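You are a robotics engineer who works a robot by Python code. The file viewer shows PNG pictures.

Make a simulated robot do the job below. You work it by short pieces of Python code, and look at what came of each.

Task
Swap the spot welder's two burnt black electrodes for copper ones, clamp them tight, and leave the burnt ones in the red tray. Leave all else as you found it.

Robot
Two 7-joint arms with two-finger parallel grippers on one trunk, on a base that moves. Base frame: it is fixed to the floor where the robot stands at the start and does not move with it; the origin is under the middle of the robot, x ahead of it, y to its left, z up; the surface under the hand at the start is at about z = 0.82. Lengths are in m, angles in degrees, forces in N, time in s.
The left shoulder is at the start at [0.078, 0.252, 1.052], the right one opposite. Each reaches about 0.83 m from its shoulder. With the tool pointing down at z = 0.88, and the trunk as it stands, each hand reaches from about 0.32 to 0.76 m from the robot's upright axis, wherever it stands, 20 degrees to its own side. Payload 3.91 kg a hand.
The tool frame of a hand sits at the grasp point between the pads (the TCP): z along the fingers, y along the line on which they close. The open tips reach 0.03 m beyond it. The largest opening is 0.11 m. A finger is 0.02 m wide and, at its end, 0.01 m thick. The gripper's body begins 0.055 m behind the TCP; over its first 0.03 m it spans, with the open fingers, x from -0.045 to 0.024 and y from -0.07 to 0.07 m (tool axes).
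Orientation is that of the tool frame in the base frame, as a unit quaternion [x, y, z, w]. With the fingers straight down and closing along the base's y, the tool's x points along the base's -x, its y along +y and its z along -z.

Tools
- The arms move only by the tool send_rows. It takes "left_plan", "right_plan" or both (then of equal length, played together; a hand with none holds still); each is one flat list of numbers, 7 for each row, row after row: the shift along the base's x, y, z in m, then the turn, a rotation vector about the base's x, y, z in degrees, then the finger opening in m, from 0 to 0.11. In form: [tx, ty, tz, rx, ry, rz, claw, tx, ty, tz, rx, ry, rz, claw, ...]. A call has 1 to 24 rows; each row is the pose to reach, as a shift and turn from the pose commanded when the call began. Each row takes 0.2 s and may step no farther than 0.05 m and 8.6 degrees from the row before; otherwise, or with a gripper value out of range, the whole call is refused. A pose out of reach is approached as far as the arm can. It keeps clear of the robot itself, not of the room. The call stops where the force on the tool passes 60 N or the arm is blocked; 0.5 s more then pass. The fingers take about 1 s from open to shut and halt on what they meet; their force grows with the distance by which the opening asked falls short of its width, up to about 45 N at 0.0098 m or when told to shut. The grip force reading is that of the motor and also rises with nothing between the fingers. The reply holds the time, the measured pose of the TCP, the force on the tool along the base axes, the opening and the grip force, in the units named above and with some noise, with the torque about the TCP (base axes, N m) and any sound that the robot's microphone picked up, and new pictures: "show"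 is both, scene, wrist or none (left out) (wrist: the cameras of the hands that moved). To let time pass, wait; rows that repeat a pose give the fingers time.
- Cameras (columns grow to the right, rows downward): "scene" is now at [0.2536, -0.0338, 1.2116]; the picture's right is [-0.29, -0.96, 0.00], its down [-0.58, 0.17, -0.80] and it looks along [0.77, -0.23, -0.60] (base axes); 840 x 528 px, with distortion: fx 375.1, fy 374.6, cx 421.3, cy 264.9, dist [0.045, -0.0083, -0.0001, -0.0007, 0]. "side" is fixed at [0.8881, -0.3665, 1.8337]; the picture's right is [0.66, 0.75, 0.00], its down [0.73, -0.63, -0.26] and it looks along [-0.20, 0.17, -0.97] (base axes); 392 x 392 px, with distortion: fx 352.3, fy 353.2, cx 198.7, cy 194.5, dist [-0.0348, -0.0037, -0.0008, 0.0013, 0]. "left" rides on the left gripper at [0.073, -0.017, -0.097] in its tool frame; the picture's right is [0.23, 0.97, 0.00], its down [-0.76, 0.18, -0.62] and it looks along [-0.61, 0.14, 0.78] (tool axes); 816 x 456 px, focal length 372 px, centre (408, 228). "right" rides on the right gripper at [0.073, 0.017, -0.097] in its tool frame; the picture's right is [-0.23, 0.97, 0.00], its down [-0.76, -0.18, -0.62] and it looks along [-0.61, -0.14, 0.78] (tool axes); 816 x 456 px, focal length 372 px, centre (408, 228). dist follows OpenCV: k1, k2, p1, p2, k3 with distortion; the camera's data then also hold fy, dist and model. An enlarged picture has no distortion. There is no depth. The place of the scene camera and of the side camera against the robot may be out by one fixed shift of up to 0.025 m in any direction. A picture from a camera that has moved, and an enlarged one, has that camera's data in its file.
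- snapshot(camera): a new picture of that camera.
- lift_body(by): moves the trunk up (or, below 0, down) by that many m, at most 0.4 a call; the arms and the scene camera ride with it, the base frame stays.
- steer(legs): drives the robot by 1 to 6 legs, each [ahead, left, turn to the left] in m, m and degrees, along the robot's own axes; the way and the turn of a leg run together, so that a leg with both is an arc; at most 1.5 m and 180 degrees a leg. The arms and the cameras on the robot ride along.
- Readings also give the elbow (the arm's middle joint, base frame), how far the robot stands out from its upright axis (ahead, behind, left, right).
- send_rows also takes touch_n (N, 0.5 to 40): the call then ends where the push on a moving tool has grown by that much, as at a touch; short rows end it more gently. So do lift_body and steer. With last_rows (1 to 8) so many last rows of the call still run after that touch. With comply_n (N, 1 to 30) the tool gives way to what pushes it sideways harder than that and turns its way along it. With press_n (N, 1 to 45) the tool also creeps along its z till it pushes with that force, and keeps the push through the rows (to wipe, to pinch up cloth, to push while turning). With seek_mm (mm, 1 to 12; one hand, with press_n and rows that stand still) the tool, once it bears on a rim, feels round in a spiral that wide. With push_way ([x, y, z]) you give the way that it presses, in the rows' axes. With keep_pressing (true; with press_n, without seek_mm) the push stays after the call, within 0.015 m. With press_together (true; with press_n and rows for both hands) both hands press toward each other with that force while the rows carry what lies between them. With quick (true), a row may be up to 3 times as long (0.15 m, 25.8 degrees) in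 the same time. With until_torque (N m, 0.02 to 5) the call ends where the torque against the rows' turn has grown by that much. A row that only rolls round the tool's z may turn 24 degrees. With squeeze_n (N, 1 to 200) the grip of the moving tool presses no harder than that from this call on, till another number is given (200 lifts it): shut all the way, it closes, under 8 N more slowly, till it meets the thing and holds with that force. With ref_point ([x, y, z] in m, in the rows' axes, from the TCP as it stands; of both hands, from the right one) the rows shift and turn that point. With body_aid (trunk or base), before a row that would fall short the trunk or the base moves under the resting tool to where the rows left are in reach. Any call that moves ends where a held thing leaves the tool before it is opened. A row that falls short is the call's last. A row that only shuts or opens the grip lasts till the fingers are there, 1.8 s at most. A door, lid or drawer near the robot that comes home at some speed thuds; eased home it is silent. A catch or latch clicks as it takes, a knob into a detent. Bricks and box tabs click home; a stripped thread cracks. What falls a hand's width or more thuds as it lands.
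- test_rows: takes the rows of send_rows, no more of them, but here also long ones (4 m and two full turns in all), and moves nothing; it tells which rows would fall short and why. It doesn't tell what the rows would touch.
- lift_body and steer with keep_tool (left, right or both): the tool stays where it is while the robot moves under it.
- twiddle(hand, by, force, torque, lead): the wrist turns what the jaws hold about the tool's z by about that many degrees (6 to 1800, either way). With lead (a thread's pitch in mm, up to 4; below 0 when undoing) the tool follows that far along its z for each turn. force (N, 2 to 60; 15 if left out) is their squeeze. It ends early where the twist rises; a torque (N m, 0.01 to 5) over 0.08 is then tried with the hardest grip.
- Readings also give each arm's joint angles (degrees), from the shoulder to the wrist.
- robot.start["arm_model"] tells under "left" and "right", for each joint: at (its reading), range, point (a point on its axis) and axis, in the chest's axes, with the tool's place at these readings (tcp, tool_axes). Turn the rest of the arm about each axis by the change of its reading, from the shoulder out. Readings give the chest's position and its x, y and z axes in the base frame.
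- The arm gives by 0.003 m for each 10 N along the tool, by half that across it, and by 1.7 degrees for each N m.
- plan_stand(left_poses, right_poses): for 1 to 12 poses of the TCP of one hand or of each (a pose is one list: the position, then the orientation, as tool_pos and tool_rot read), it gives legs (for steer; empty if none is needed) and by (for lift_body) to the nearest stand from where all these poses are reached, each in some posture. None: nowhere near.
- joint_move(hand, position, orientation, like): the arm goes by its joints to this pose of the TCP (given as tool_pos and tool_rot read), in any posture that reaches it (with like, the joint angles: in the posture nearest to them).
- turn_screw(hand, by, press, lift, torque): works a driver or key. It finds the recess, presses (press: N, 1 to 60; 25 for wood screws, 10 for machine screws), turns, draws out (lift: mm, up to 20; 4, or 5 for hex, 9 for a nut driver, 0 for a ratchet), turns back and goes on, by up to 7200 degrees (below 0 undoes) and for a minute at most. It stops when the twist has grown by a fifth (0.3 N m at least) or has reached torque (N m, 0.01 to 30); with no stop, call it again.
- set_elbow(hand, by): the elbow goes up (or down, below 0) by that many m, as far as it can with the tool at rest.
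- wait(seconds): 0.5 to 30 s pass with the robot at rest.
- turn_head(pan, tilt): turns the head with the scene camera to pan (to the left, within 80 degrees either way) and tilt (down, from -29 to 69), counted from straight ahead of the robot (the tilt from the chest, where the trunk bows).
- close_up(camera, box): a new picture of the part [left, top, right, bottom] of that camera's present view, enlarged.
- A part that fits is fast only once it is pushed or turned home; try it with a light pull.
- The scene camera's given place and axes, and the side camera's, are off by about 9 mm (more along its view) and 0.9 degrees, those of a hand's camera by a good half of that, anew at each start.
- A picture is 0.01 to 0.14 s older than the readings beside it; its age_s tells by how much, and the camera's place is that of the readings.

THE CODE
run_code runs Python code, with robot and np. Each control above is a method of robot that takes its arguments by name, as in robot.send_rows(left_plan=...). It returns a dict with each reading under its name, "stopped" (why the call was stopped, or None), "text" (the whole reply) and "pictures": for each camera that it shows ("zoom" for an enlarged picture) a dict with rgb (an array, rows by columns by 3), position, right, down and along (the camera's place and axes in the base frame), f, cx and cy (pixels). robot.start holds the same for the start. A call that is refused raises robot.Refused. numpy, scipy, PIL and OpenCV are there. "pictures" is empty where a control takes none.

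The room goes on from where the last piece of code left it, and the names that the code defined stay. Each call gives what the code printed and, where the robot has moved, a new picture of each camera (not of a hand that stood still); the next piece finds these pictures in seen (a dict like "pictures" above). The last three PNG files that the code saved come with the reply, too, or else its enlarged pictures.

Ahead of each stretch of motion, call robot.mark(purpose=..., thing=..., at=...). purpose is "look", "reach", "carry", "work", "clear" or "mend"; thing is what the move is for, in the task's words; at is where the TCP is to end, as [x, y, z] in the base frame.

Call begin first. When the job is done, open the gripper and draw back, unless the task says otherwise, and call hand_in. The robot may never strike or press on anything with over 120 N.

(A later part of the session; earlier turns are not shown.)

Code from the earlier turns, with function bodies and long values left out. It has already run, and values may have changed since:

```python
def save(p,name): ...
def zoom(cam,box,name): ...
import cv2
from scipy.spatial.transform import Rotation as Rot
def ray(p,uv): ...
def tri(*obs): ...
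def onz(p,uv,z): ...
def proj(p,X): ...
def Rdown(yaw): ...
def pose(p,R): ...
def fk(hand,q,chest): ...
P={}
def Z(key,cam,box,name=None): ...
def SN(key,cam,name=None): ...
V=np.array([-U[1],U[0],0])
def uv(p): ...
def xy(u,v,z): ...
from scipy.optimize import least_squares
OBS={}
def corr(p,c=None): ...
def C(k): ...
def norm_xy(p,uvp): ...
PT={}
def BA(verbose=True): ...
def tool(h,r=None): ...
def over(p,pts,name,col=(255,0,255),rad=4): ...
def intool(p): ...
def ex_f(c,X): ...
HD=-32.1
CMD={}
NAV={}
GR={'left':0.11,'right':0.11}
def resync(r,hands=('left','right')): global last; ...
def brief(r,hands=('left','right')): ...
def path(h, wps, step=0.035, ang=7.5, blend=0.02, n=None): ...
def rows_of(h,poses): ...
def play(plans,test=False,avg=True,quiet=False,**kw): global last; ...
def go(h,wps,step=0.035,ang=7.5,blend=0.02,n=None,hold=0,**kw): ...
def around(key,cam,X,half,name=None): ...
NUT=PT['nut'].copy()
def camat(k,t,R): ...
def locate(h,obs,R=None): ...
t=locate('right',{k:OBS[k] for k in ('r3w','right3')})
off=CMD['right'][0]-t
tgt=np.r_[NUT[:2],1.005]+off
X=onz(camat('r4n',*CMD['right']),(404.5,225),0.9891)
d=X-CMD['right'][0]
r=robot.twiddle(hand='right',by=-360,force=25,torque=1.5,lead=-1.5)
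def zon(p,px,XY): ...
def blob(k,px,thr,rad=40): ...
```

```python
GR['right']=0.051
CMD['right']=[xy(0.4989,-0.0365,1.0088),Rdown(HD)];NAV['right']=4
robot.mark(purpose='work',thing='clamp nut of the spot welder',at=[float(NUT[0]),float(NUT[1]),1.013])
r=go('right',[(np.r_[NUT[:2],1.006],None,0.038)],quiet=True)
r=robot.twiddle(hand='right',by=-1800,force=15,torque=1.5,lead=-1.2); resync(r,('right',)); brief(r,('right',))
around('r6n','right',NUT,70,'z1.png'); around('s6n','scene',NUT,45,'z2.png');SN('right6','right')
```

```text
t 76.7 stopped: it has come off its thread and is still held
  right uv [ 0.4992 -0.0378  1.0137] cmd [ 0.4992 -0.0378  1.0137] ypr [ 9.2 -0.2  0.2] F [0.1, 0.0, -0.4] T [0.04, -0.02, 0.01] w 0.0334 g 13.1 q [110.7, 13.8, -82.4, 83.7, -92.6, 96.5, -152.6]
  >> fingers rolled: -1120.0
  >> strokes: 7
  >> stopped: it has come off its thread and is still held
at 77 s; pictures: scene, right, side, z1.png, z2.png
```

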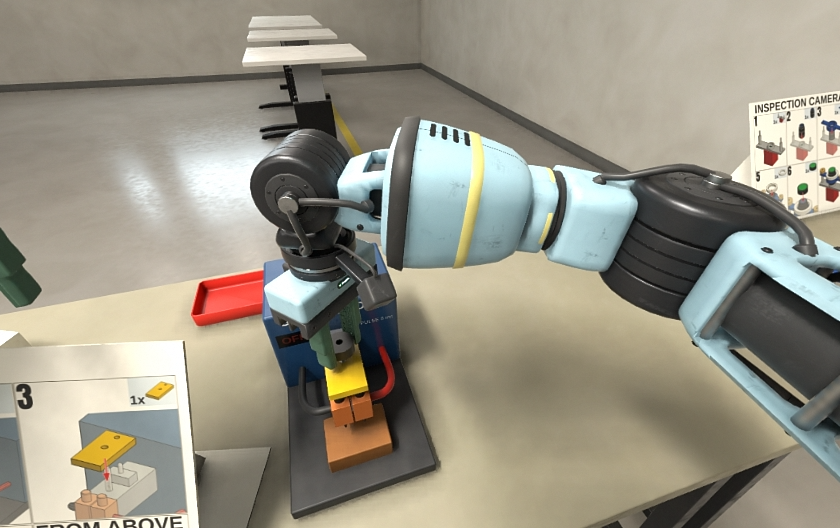

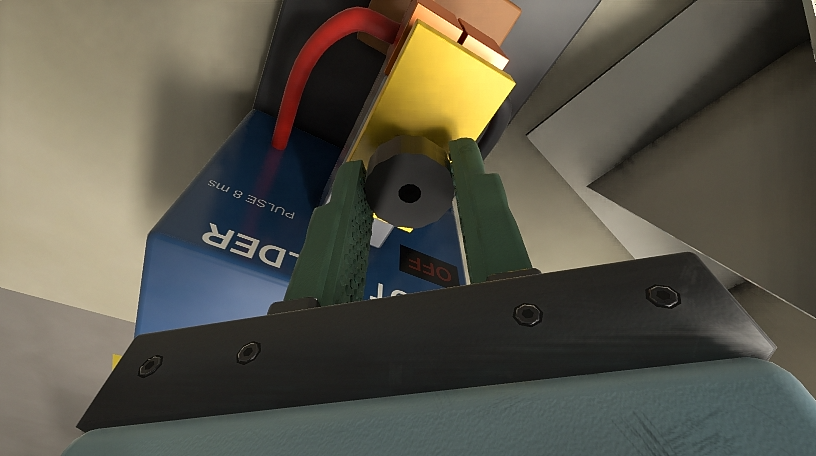

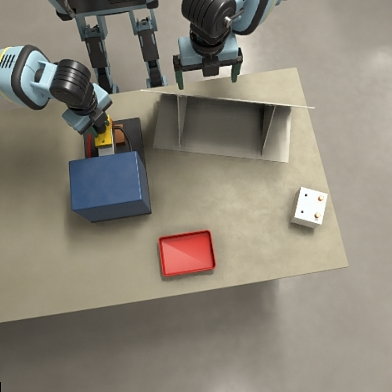

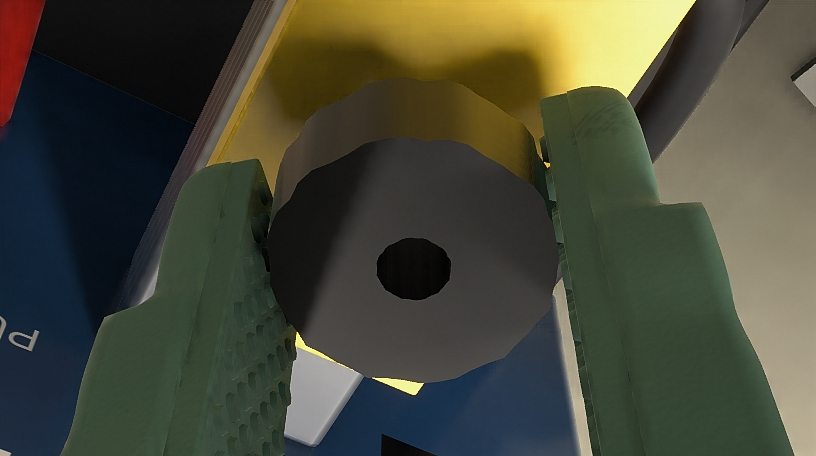

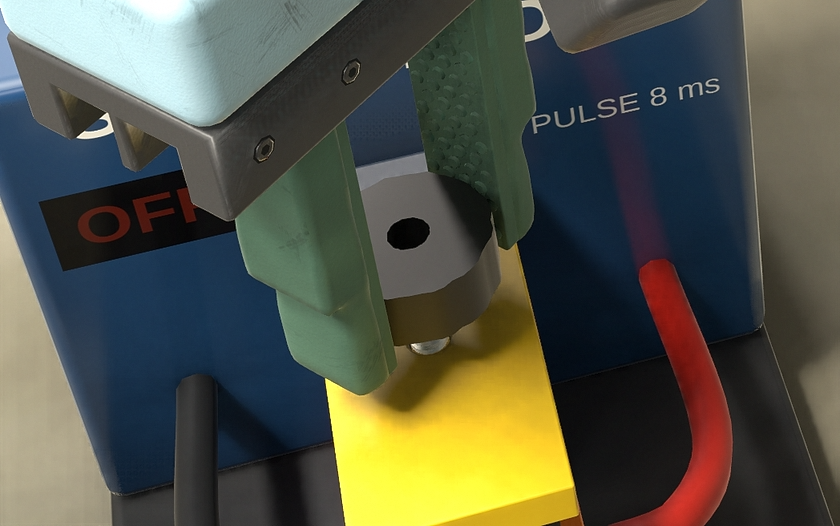

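```python
e=blob('s6n',(408,233),35,32); print(zon(C('s6n'),e[0],NUT))
t=locate('right',{'right6':dict(pFR=(418,23),pFL=(515,82),bb=(527,135),o3=(401,244),o2=(399,269))})
print('nut in tool',onz(corr(intool(P['r6n'])),(414,268.5),0.015))
GR['right']=0.0
p=CMD['right'][0]
NUTSET=xy(0.45,-0.31,0.855)
robot.mark(purpose='carry',thing='clamp nut, to the table',at=NUTSET.tolist())
pl=path('right',[(p+[0,0,0.02],None,0)],step=0.01)
sv=CMD['right']; CMD['right']=list(pl[-1][:2])
pl+=path('right',[(p+[0,0,0.035],None,0),(xy(0.48,-0.15,1.04),Rdown(-8),0),(xy(0.45,-0.31,0.92),Rdown(HD),0),(NUTSET+[0,0,0.012],None,0)],blend=0.03)
CMD['right']=sv
play({'right':pl},test=True)
r=play({'right':pl},squeeze_n=15)
if not r['stopped']:
    r=go('right',[(NUTSET-[0,0,0.008],None,0)],step=0.002,touch_n=2.5)
around('r7n','right',CMD['right'][0]-[0,0,0.02],70,'z1.png'); around('s7n','scene',CMD['right'][0]-[0,0,0.02],45,'z2.png')
```

```text
[ 0.4026 -0.2978  0.9991]
located [ 0.4996 -0.0364  1.0135] minus cmd (mm) [ 0.4154  1.4052 -0.2442] res [-0.  -0.1  0.3 -0.  -1.1  0.4 -0.6 -0.5  0.9  0.4  0.4  0.3 -0.1]
nut in tool [-0.0003 -0.0006  0.015 ]
13 rows: every row is in reach
t 79.8 stopped: None
  right uv [ 0.4492 -0.3105  0.8666] cmd [ 0.4496 -0.3102  0.8668] ypr [-31.9   0.1   0.3] F [-0.4, -0.3, -0.7] T [0.02, 0.0, -0.01] w 0.0334 g 12.7 q [94.1, 56.0, -86.1, 105.2, -102.9, 81.4, -131.3]
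  >> right joints allow a turn about the tool's z of: [310.0, -40.0]
t 81.9 stopped: stopped in row 8 (right hand): the force on the tool changed by as much as was asked; the commanded pose now lies on the row's line, as far along as the tool got
  right uv [ 0.4482 -0.3085  0.855 ] cmd [ 0.4482 -0.3085  0.855 ] ypr [-31.9   0.1   0.3] F [1.0, -0.3, 0.5] T [0.01, 0.01, 0.01] w 0.0334 g 12.8 q [92.9, 55.5, -86.5, 104.1, -104.0, 80.1, -131.6]
  >> right joints allow a turn about the tool's z of: [310.0, -40.0]
  >> stopped in row 8 (right hand): the force on the tool changed by as much as was asked; the commanded pose now lies on the row's line, as far along as the tool got
at 82 s; pictures: scene, right, side, z1.png, z2.png
```

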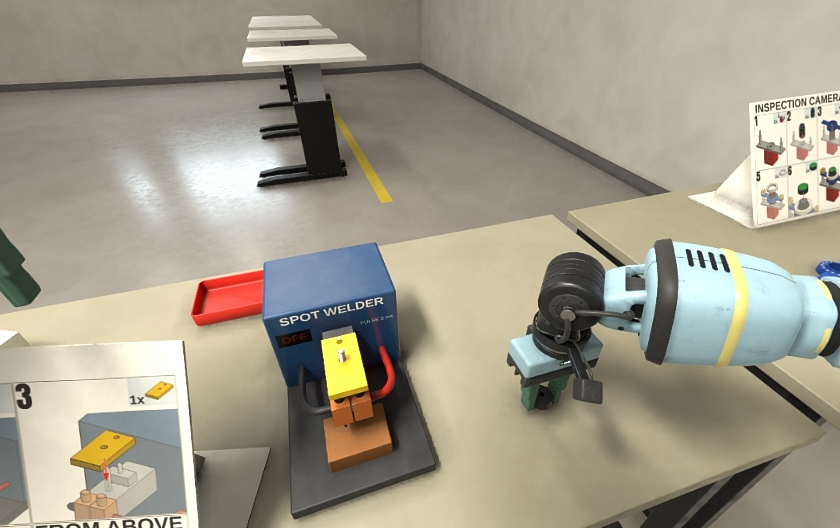

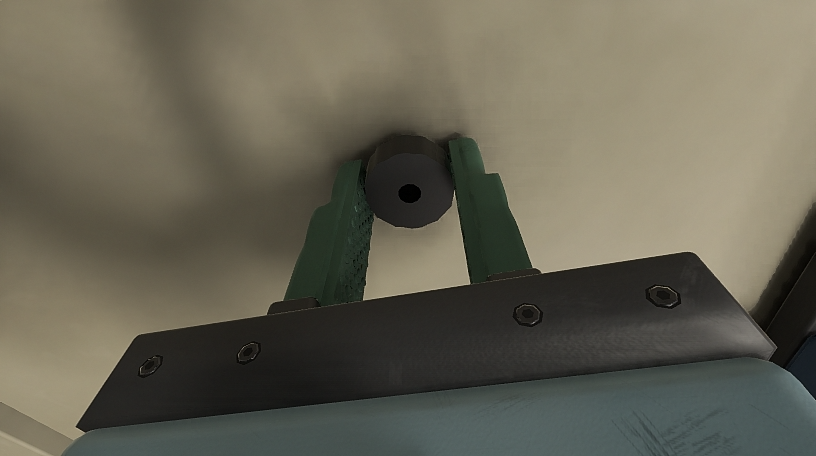

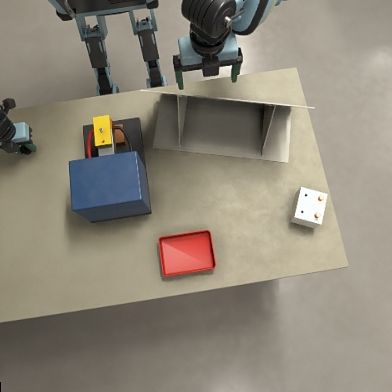

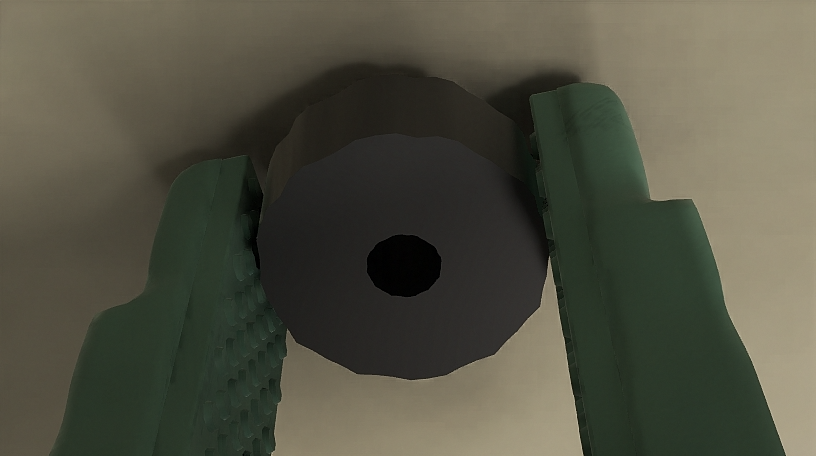

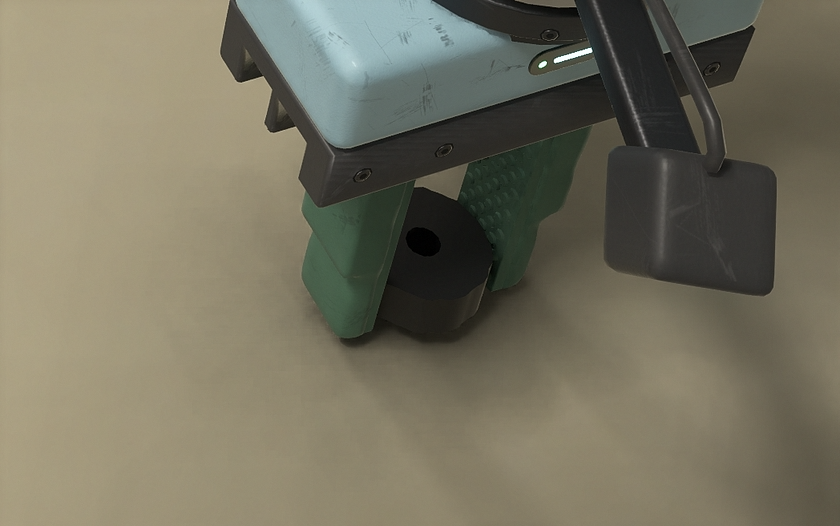

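```python
around('s7w','scene',NUT,45,'z0.png')
CMD['right']=[xy(0.4493,-0.3099,0.855),Rdown(HD)];NAV['right']=4
NUTSET=CMD['right'][0].copy()
PL=xy(0.4985,-0.0366,0.989)
robot.mark(purpose='clear',thing='clamp nut',at=(NUTSET+[0,0,0.06]).tolist())
r=go('right',[(None,None,0.048)],quiet=True)
robot.mark(purpose='reach',thing='yellow clamp plate',at=PL.tolist())
r=go('right',[(NUTSET+[0,0,0.06],None,0.055),(xy(0.48,-0.14,1.04),None,0.06),(PL+[0,0,0.052],None,0.06),(PL+[0,0,0.02],None,0.058),(PL,None,0.056)],blend=0.02,step=0.03)
SN('right8','right'); around('r8p','right',PL-[0,0,0.022],125,'z1.png'); around('s8w','scene',NUT,45,'z2.png')
```

```text
t 86.3 stopped: None
  right uv [ 0.4983 -0.036   0.9873] cmd [ 0.4985 -0.0365  0.9887] ypr [-31.9   0.3   0. ] F [-0.4, -0.5, -0.2] T [0.0, 0.01, 0.03] w 0.0562 g 0.1 q [108.2, 13.5, -82.8, 83.5, -94.9, 95.6, -111.5]
  >> right joints allow a turn about the tool's z of: [290.0, -60.0]
at 86 s; pictures: scene, right, side, z0.png, z1.png, z2.png
```

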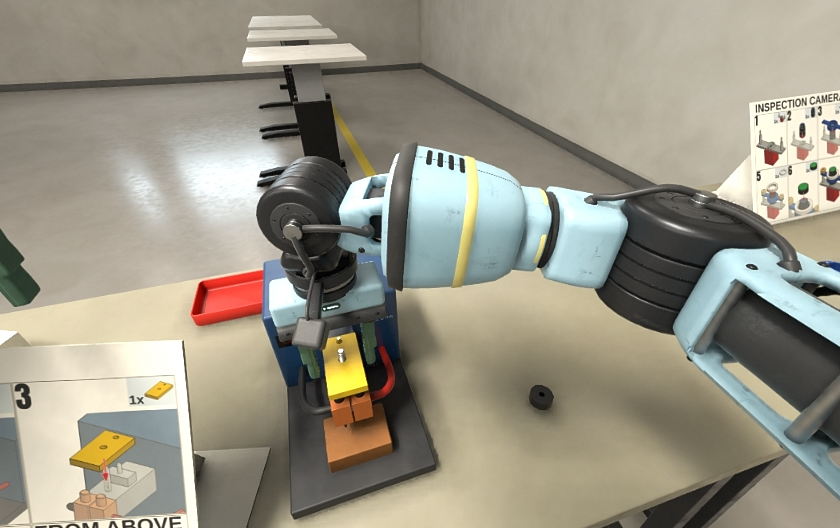

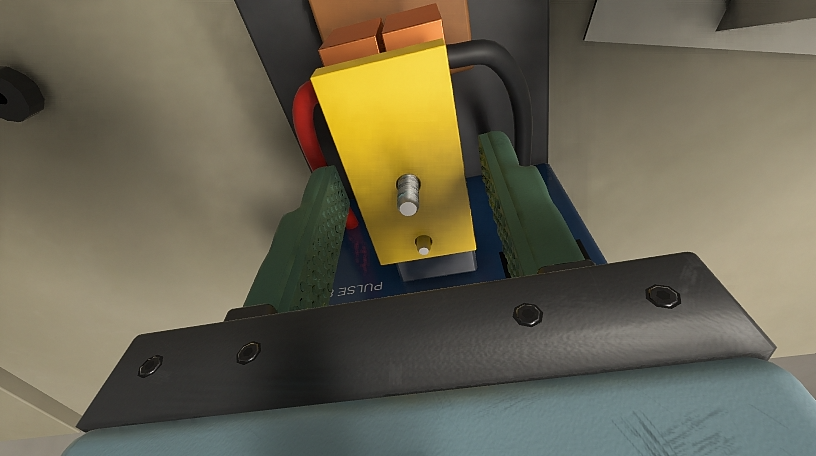

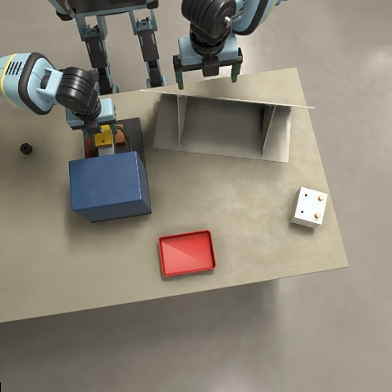

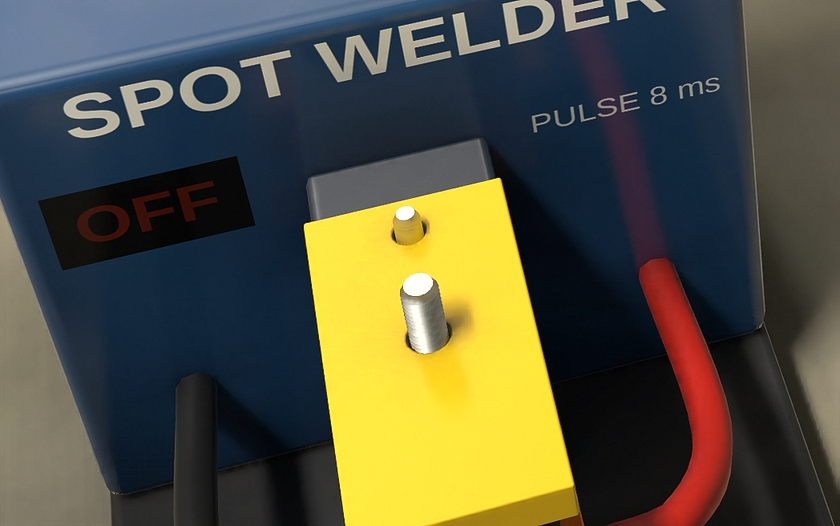

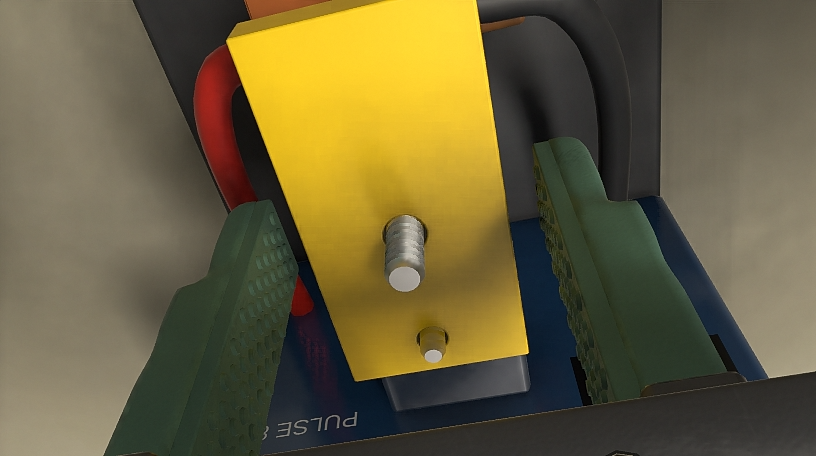

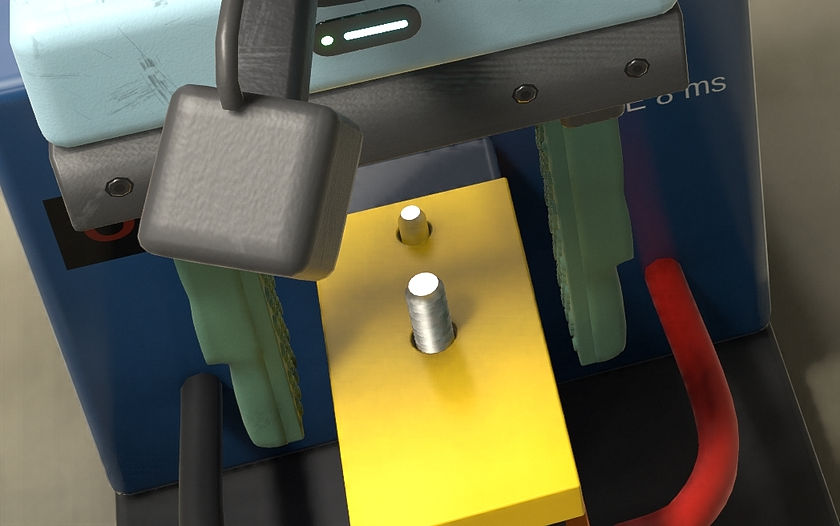

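```python
t8=locate('right',{'right8':dict(pFL=(445,46),bb=(584,41)),'r8p':dict(pFR=(227,39),pBR=(356,381),pBL=(528,353))})
c8=camat('r8p',t8,CMD['right'][1])
PT['stud'],e1=tri((c8,(404,279)),(C('s7w'),(418,284.5))); PT['pin'],e2=tri((c8,(433.5,356)),(C('s7w'),(405.5,213.5)))
print(uv(PT['stud']),e1,uv(PT['pin']),e2, zon(C('s7w'),(418,284.5),NUT), uv(onz(c8,(405.5,233),0.967)),uv(onz(c8,(433,339),0.9672)))
PLSET=xy(0.46,-0.215,0.849)
robot.mark(purpose='carry',thing='yellow clamp plate, to the table',at=PLSET.tolist())
r=go('right',[(None,None,0.0)],squeeze_n=20)
SN('right9','right'); around('r9p','right',PL-[0,0,0.022],125)
p=CMD['right'][0].copy(); PLGRIP=p.copy()
r=go('right',[(p+[0,0,0.034],None,0)],step=0.0068,touch_n=8)
SN('right10','right'); around('r10p','right',PL+[0,0,0.012],125,'z1.png'); around('s10w','scene',NUT,45,'z2.png')
if not r['stopped']:
    r=go('right',[(p+[0,0,0.048],None,0),(xy(0.48,-0.15,1.03),None,0),(PLSET+[0,0,0.07],None,0),(PLSET+[0,0,0.008],None,0)],blend=0.03)
    r=go('right',[(PLSET-[0,0,0.008],None,0)],step=0.002,touch_n=2.5)
```

```text
located [ 0.4997 -0.0356  0.9881] minus cmd (mm) [ 1.2022  0.9233 -0.5958] res [-0.1 -1.3 -0.2 -1.1  0.1  1.3 -0.4 -0.2  0.4 -0.2  0.5  0.  -0.2]
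[ 0.4991 -0.0367  0.9838] [0.0001, 0.0001] [ 0.5293 -0.0365  0.9736] [0.0002, 0.0002] [ 0.4026 -0.2978  0.9833] [ 0.4994 -0.0365  0.967 ] [ 0.53   -0.0365  0.9672]
t 87.5 stopped: None
  right uv [ 0.4982 -0.0358  0.9877] cmd [ 0.4984 -0.0364  0.9886] ypr [-31.9   0.3   0. ] F [0.7, -0.6, 0.2] T [0.04, -0.04, -0.02] w 0.0434 g 17.0 q [108.2, 13.5, -82.8, 83.5, -94.9, 95.6, -111.5]
  >> right joints allow a turn about the tool's z of: [290.0, -60.0]
t 89.0 stopped: stopped in row 5 (right hand): the held thing left the tool; the commanded pose is now the measured one
  right uv [ 0.4993 -0.0379  1.0166] cmd [ 0.4993 -0.0379  1.0166] ypr [-31.9   0.3   0.2] F [-0.9, -1.0, 0.2] T [-0.02, 0.0, 0.0] w 0.0345 g 0.1 q [110.5, 13.3, -81.3, 83.1, -93.0, 97.9, -111.6]
  >> right joints allow a turn about the tool's z of: [280.0, -60.0]
  >> stopped in row 5 (right hand): the held thing left the tool; the commanded pose is now the measured one
at 90 s; pictures: scene, right, side, z1.png, z2.png
```

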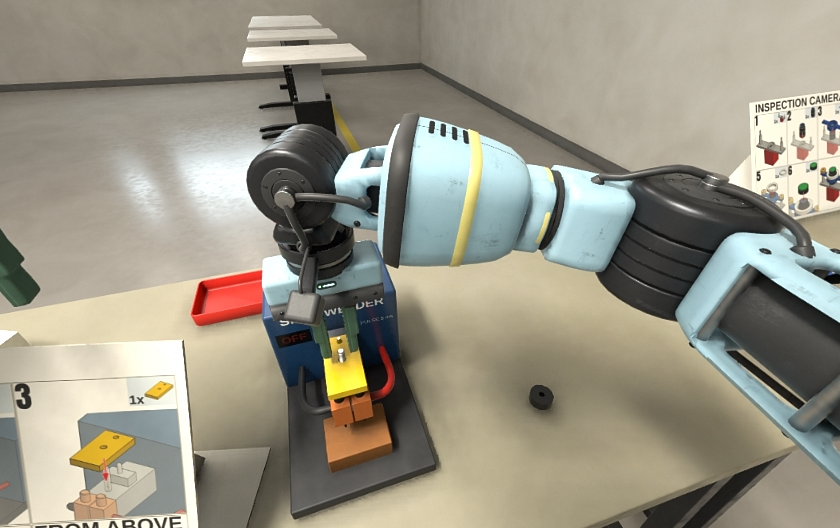

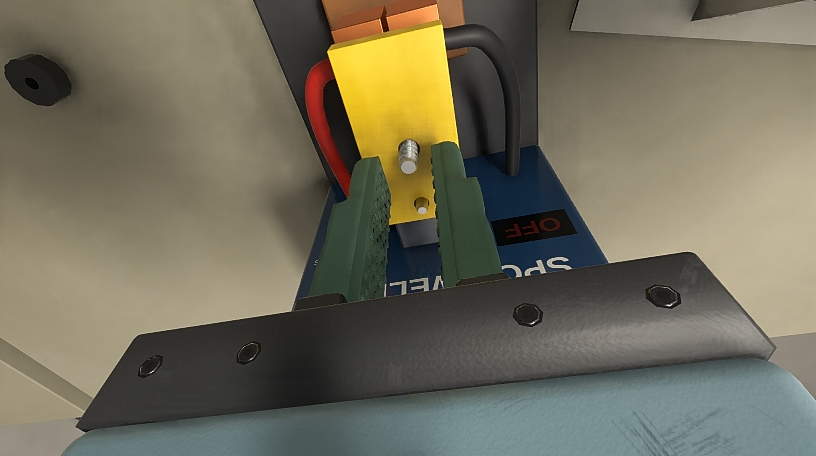

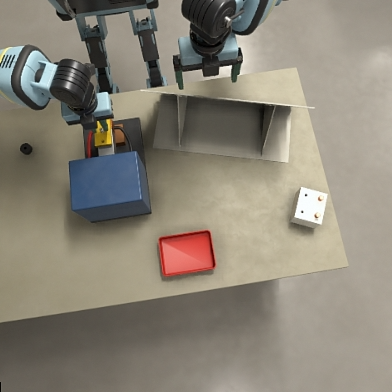

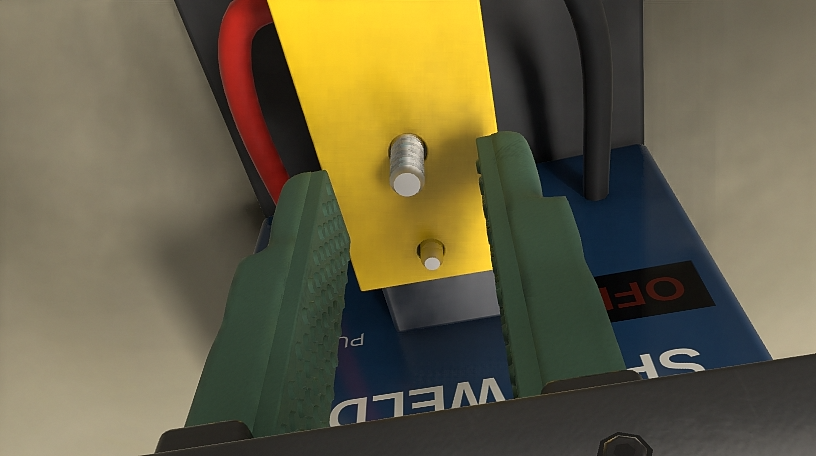

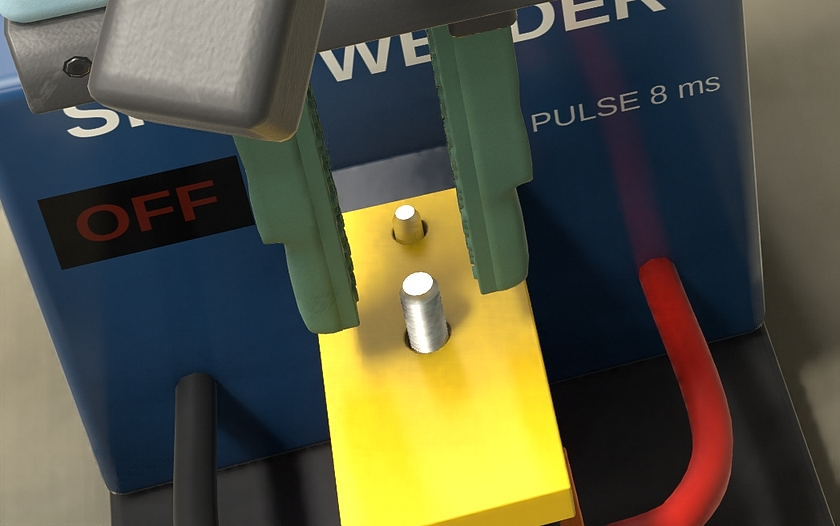

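```python
save(P['r9p'],'z0.png')
Z('s10w2','scene',[290,325,400,440],'z1.png')
print(r['text'])
t10=locate('right',{'right10':dict(bb=(570,30),o4=(565,209),o1=(577,233),o2=(499,246))})
c=camat('right10',t10,CMD['right'][1])
for n in ('pFR','pFL','qFR','qFL','RtR','stud','pin'): print(n,proj(c,PT[n]))
Z('r10f','right',[300,0,480,100]); over(camat('r10f',t10,CMD['right'][1]),list(PT.values()),'z2.png')
```

```text
clock: 89.0
left_tool_pos: [0.5566, -0.057, 1.1616]
left_tool_rot: [0.283, 0.959, 0.0, 0.0]
left_contact_force: [0.3, -1.0, -0.2]
left_ft_torque: [-0.03, 0.01, 0.01]
left_gripper_width: 0.11
left_grip_force: 0.0
left_joint angles: [120.2, 42.0, -69.7, 89.8, 96.0, -115.1, 50.2]
left_elbow: [0.4971, 0.2128, 1.2197]
right_tool_pos: [0.4018, -0.2989, 1.0166]
right_tool_rot: [0.275, 0.961, 0.002, -0.002]
right_contact_force: [-0.9, -1.0, 0.2]
right_ft_torque: [-0.02, 0.0, 0.0]
right_gripper_width: 0.0345
right_grip_force: 0.1
right_joint angles: [110.5, 13.3, -81.3, 83.1, -93.0, 97.9, -111.6]
right_elbow: [0.1408, -0.4568, 1.1664]
right joints allow a turn about the tool's z of: [280.0, -60.0]
trunk travel left (down, up): [-0.435, 0.08]
robot x, y, heading: [-0.0171, 0.0076, -32.8]
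stands out: [0.569, 0.28, 0.531, 0.367]
chest position: [0.0107, -0.014, 1.183]
chest axes: [[0.7731, -0.5014, -0.3883], [0.5442, 0.839, 0.0], [0.3258, -0.2113, 0.9215]]
head pan, tilt: [-16.8, 37.0]
stopped in row 5 (right hand): the held thing left the tool; the commanded pose is now the measured one
located [ 0.5007 -0.0362  1.0155] minus cmd (mm) [ 1.3584  1.7127 -1.1002] res [ 0.3  0.6 -0.3 -0.6  0.5 -0.2 -0.4  0.3  0.7  0.2 -0.4]
pFR [326.4872  52.1256]
pFL [440.6426  23.0166]
qFR [329.2784  45.4335]
qFL [438.4179  18.1199]
RtR [331.3122  31.2137]
stud [409.0619 167.0579]
pin [422.9553 210.5922]
at 90 s; pictures: z0.png, z1.png, z2.png
```

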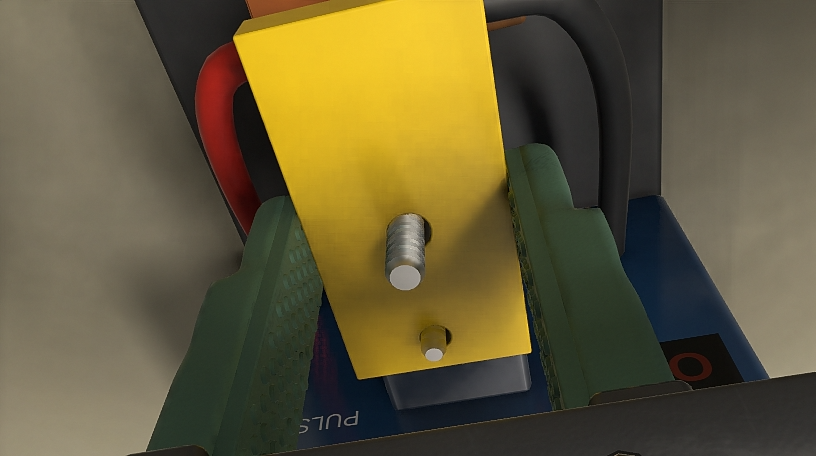

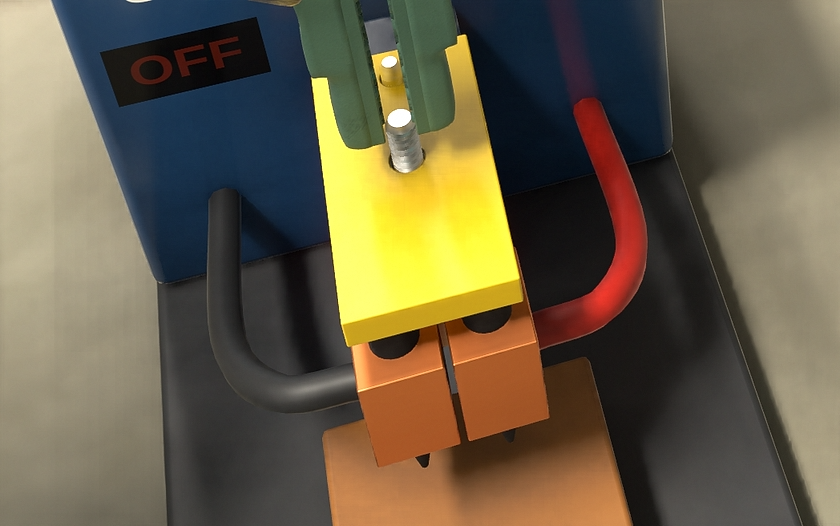

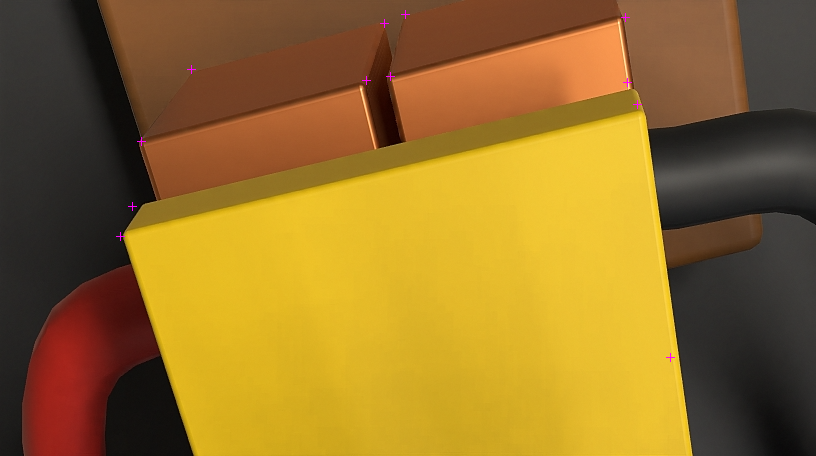

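```python
CMD['right']=[xy(0.5003,-0.0365,1.0158),Rdown(HD+0.2)*Rot.identity()];NAV['right']=6
CMD['right'][1]=tool('right')[1]
PL=xy(0.4985,-0.0367,0.9855)
robot.mark(purpose='mend',thing='yellow clamp plate',at=PL.tolist())
r=go('right',[(None,None,0.054)])
r=go('right',[(PL,Rdown(HD),0.054)],step=0.015)
SN('right11','right'); around('r11p','right',PL-[0,0,0.022],125,'z1.png')
over(camat('r11p',*CMD['right']),[PT['stud'],PT['pin']],'z1.png')
```

```text
t 91.2 stopped: None
  right uv [ 0.4991 -0.0379  1.0167] cmd [ 0.5001 -0.0367  1.0159] ypr [-31.9   0.3   0.2] F [-0.4, 0.8, -0.5] T [-0.02, 0.0, 0.0] w 0.054 g 0.0 q [110.6, 13.3, -81.3, 83.1, -92.9, 97.9, -111.6]
  >> right joints allow a turn about the tool's z of: [280.0, -60.0]
t 92.2 stopped: None
  right uv [ 0.4981 -0.0359  0.9861] cmd [ 0.4985 -0.0366  0.9856] ypr [-32.   -0.3  -0.2] F [-0.7, -0.2, -0.7] T [-0.01, 0.01, -0.04] w 0.054 g 0.0 q [108.0, 13.6, -83.1, 84.0, -95.5, 95.2, -111.1]
  >> right joints allow a turn about the tool's z of: [290.0, -60.0]
at 92 s; pictures: scene, right, side, z1.png
```

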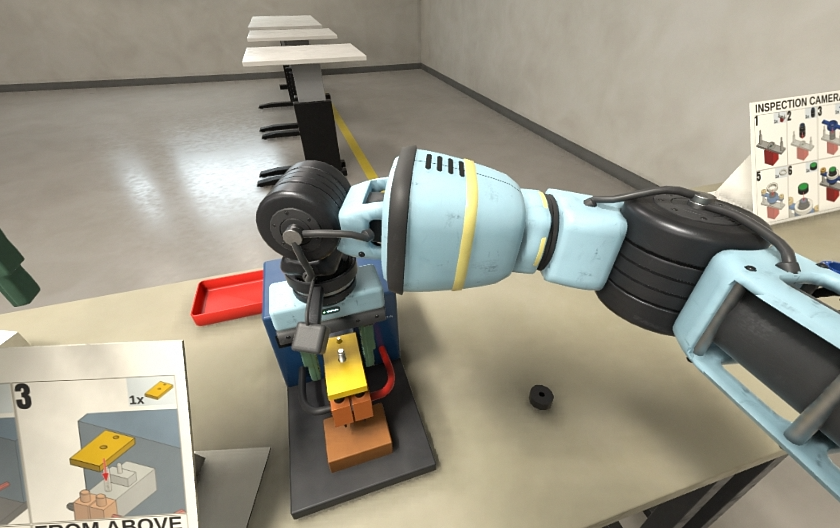

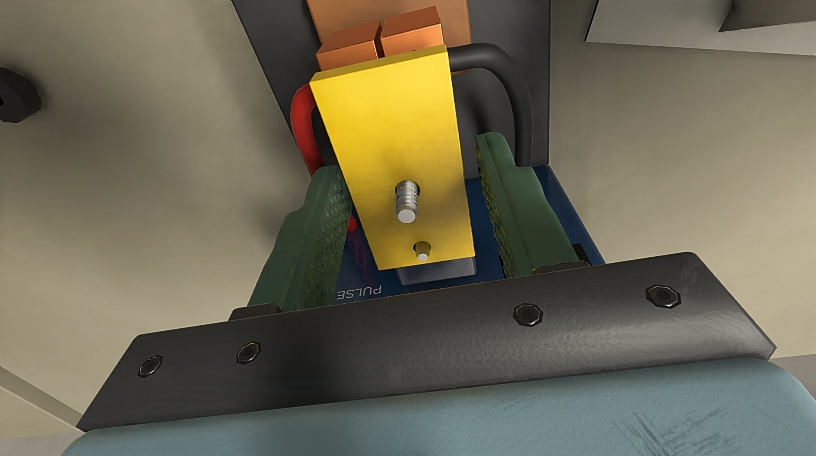

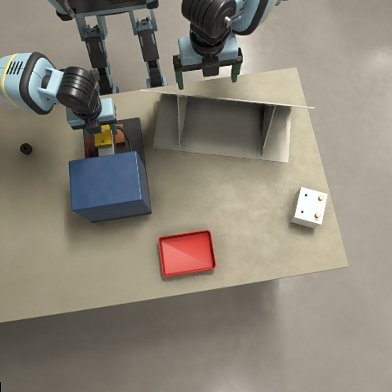

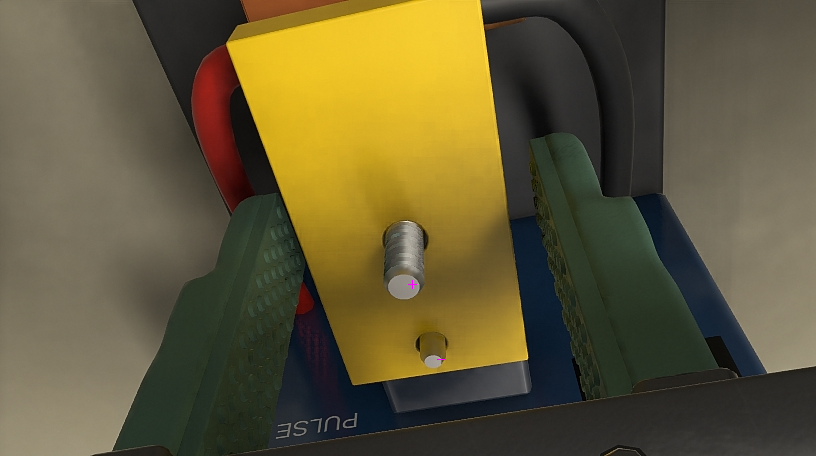

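```python
t11=locate('right',{'r11p':dict(stud=(403,287),pin=(433,361.5)),'right11':dict(bb=(587,42))})
robot.mark(purpose='carry',thing='yellow clamp plate, off the stud',at=(PL+[0,0,0.034]).tolist())
p=CMD['right'][0]-0.0014*V
r=play({'right':[(p,CMD['right'][1],0.049),(p,CMD['right'][1],0.0)]},squeeze_n=200,avg=False)
Z('r12p','right',[285,60,535,310],'z0.png')
r=go('right',[(p+[0,0,0.010],None,0)],step=0.0034,touch_n=12,avg=False)
Z('r13p','right',[285,60,535,310],'z1.png'); Z('s13w','scene',[290,325,400,440],'z2.png')
```

```text
located [ 0.4995 -0.035   0.9842] minus cmd (mm) [ 1.0255  1.6352 -1.4081] res [ 0.1 -0.3  0.5  0.6 -1.5 -0.8  0.6  0.3 -0.5]
t 93.2 stopped: None
  right uv [ 0.499  -0.0384  0.9855] cmd [ 0.4985 -0.038   0.9856] ypr [-32.   -0.4  -0.1] F [-0.4, -0.5, -1.3] T [-0.02, -0.04, 0.0] w 0.0429 g 44.5 q [108.0, 13.9, -83.1, 84.3, -95.6, 95.2, -111.1]
  >> right joints allow a turn about the tool's z of: [290.0, -60.0]
t 94.2 stopped: None
  right uv [ 0.4973 -0.0375  0.995 ] cmd [ 0.4985 -0.038   0.9956] ypr [-31.9  -0.2   0.1] F [1.9, 2.0, -1.0] T [0.06, -0.02, 0.06] w 0.0429 g 44.7 q [108.8, 14.0, -82.5, 84.5, -94.8, 96.0, -111.1]
  >> right joints allow a turn about the tool's z of: [280.0, -60.0]
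at 94 s; pictures: scene, right, side, z0.png, z1.png, z2.png
```

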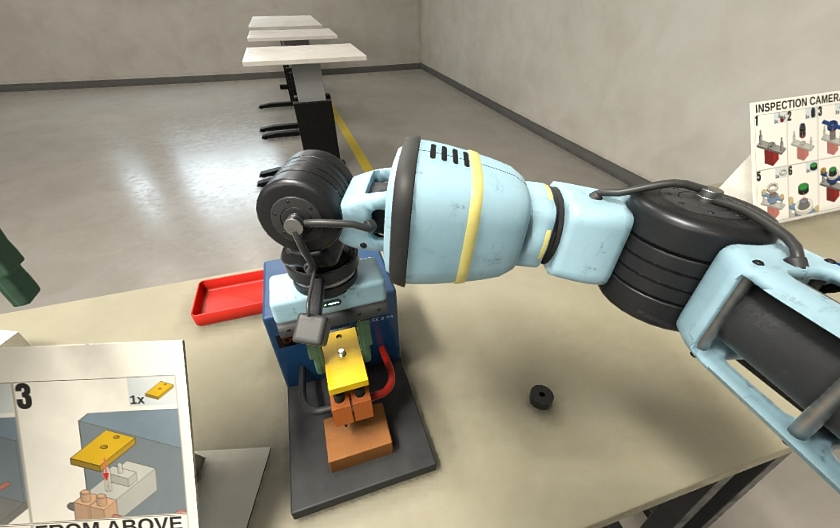

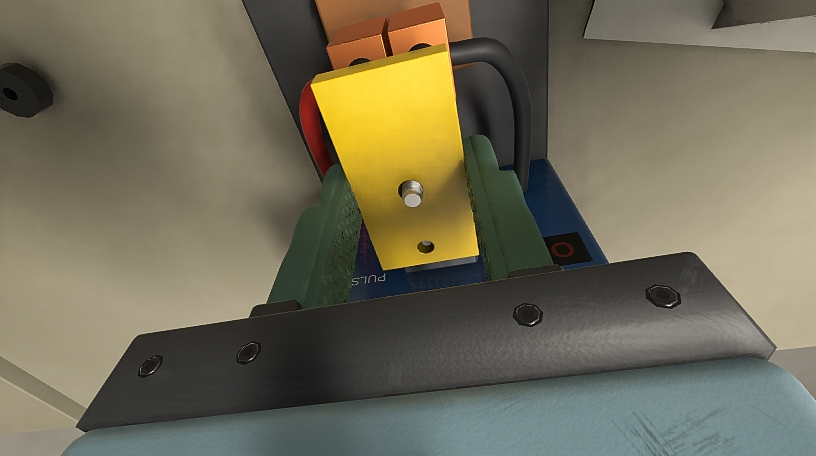

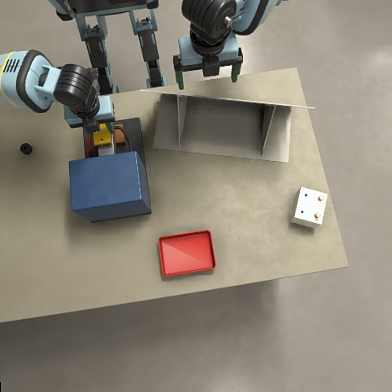

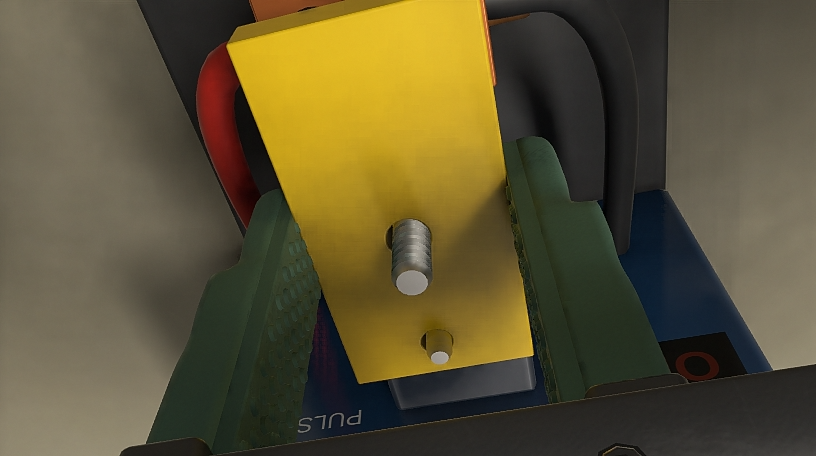

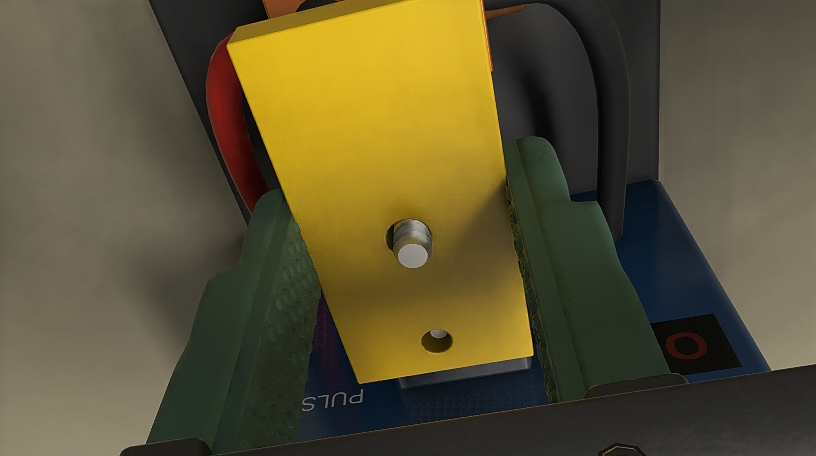

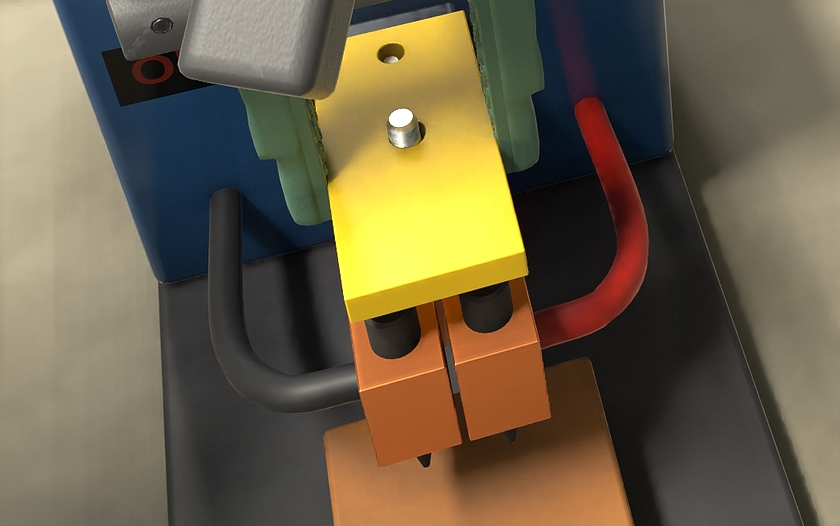

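```python
p=CMD['right'][0].copy()
robot.mark(purpose='carry',thing='yellow clamp plate, to the table',at=PLSET.tolist())
r=go('right',[(p+0.0011*V+[0,0,0.005],None,0),(p+0.0013*V+[0,0,0.024],None,0)],step=0.005,blend=0,touch_n=12,avg=False)
Z('r14p','right',[285,60,535,310],'z1.png'); Z('s14w','scene',[290,325,400,440])
if not r['stopped']:
    r=go('right',[(p+[0,0,0.04],None,0),(xy(0.48,-0.15,1.03),None,0),(PLSET+[0,0,0.07],None,0),(PLSET+[0,0,0.007],None,0)],blend=0.03)
    if not r['stopped']: r=go('right',[(PLSET-[0,0,0.008],None,0)],step=0.002,touch_n=2.5)
Z('r15p','right',[285,60,535,310],'z2.png'); Z('s15w','scene',[290,325,400,440],'z3.png')
```

```text
t 95.6 stopped: None
  right uv [ 0.4989 -0.0367  1.0191] cmd [ 0.4985 -0.0367  1.0196] ypr [-32.2  -0.2   0.1] F [0.3, -0.3, -0.8] T [0.01, 0.01, -0.02] w 0.0429 g 44.6 q [110.9, 13.5, -81.2, 83.8, -93.0, 98.1, -111.0]
  >> right joints allow a turn about the tool's z of: [280.0, -60.0]
t 98.1 stopped: None
  right uv [ 0.4592 -0.2168  0.8544] cmd [ 0.4599 -0.2152  0.8558] ypr [-32.2  -0.1  -0.1] F [0.1, -0.3, -0.8] T [-0.01, -0.03, -0.01] w 0.0429 g 44.8 q [93.1, 42.7, -86.2, 102.6, -106.5, 83.7, -120.7]
  >> right joints allow a turn about the tool's z of: [310.0, -50.0]
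t 99.6 stopped: stopped in row 5 (right hand): the force on the tool changed by as much as was asked; the commanded pose now lies on the row's line, as far along as the tool got
  right uv [ 0.46   -0.2144  0.8498] cmd [ 0.46   -0.2144  0.8498] ypr [-32.2  -0.2   0.1] F [-0.8, -0.3, -0.4] T [0.02, 0.0, 0.04] w 0.0429 g 45.1 q [92.6, 42.2, -86.4, 101.8, -106.9, 83.3, -120.8]
  >> right joints allow a turn about the tool's z of: [310.0, -50.0]
  >> stopped in row 5 (right hand): the force on the tool changed by as much as was asked; the commanded pose now lies on the row's line, as far along as the tool got
at 100 s; pictures: scene, right, side, z1.png, z2.png, z3.png
```

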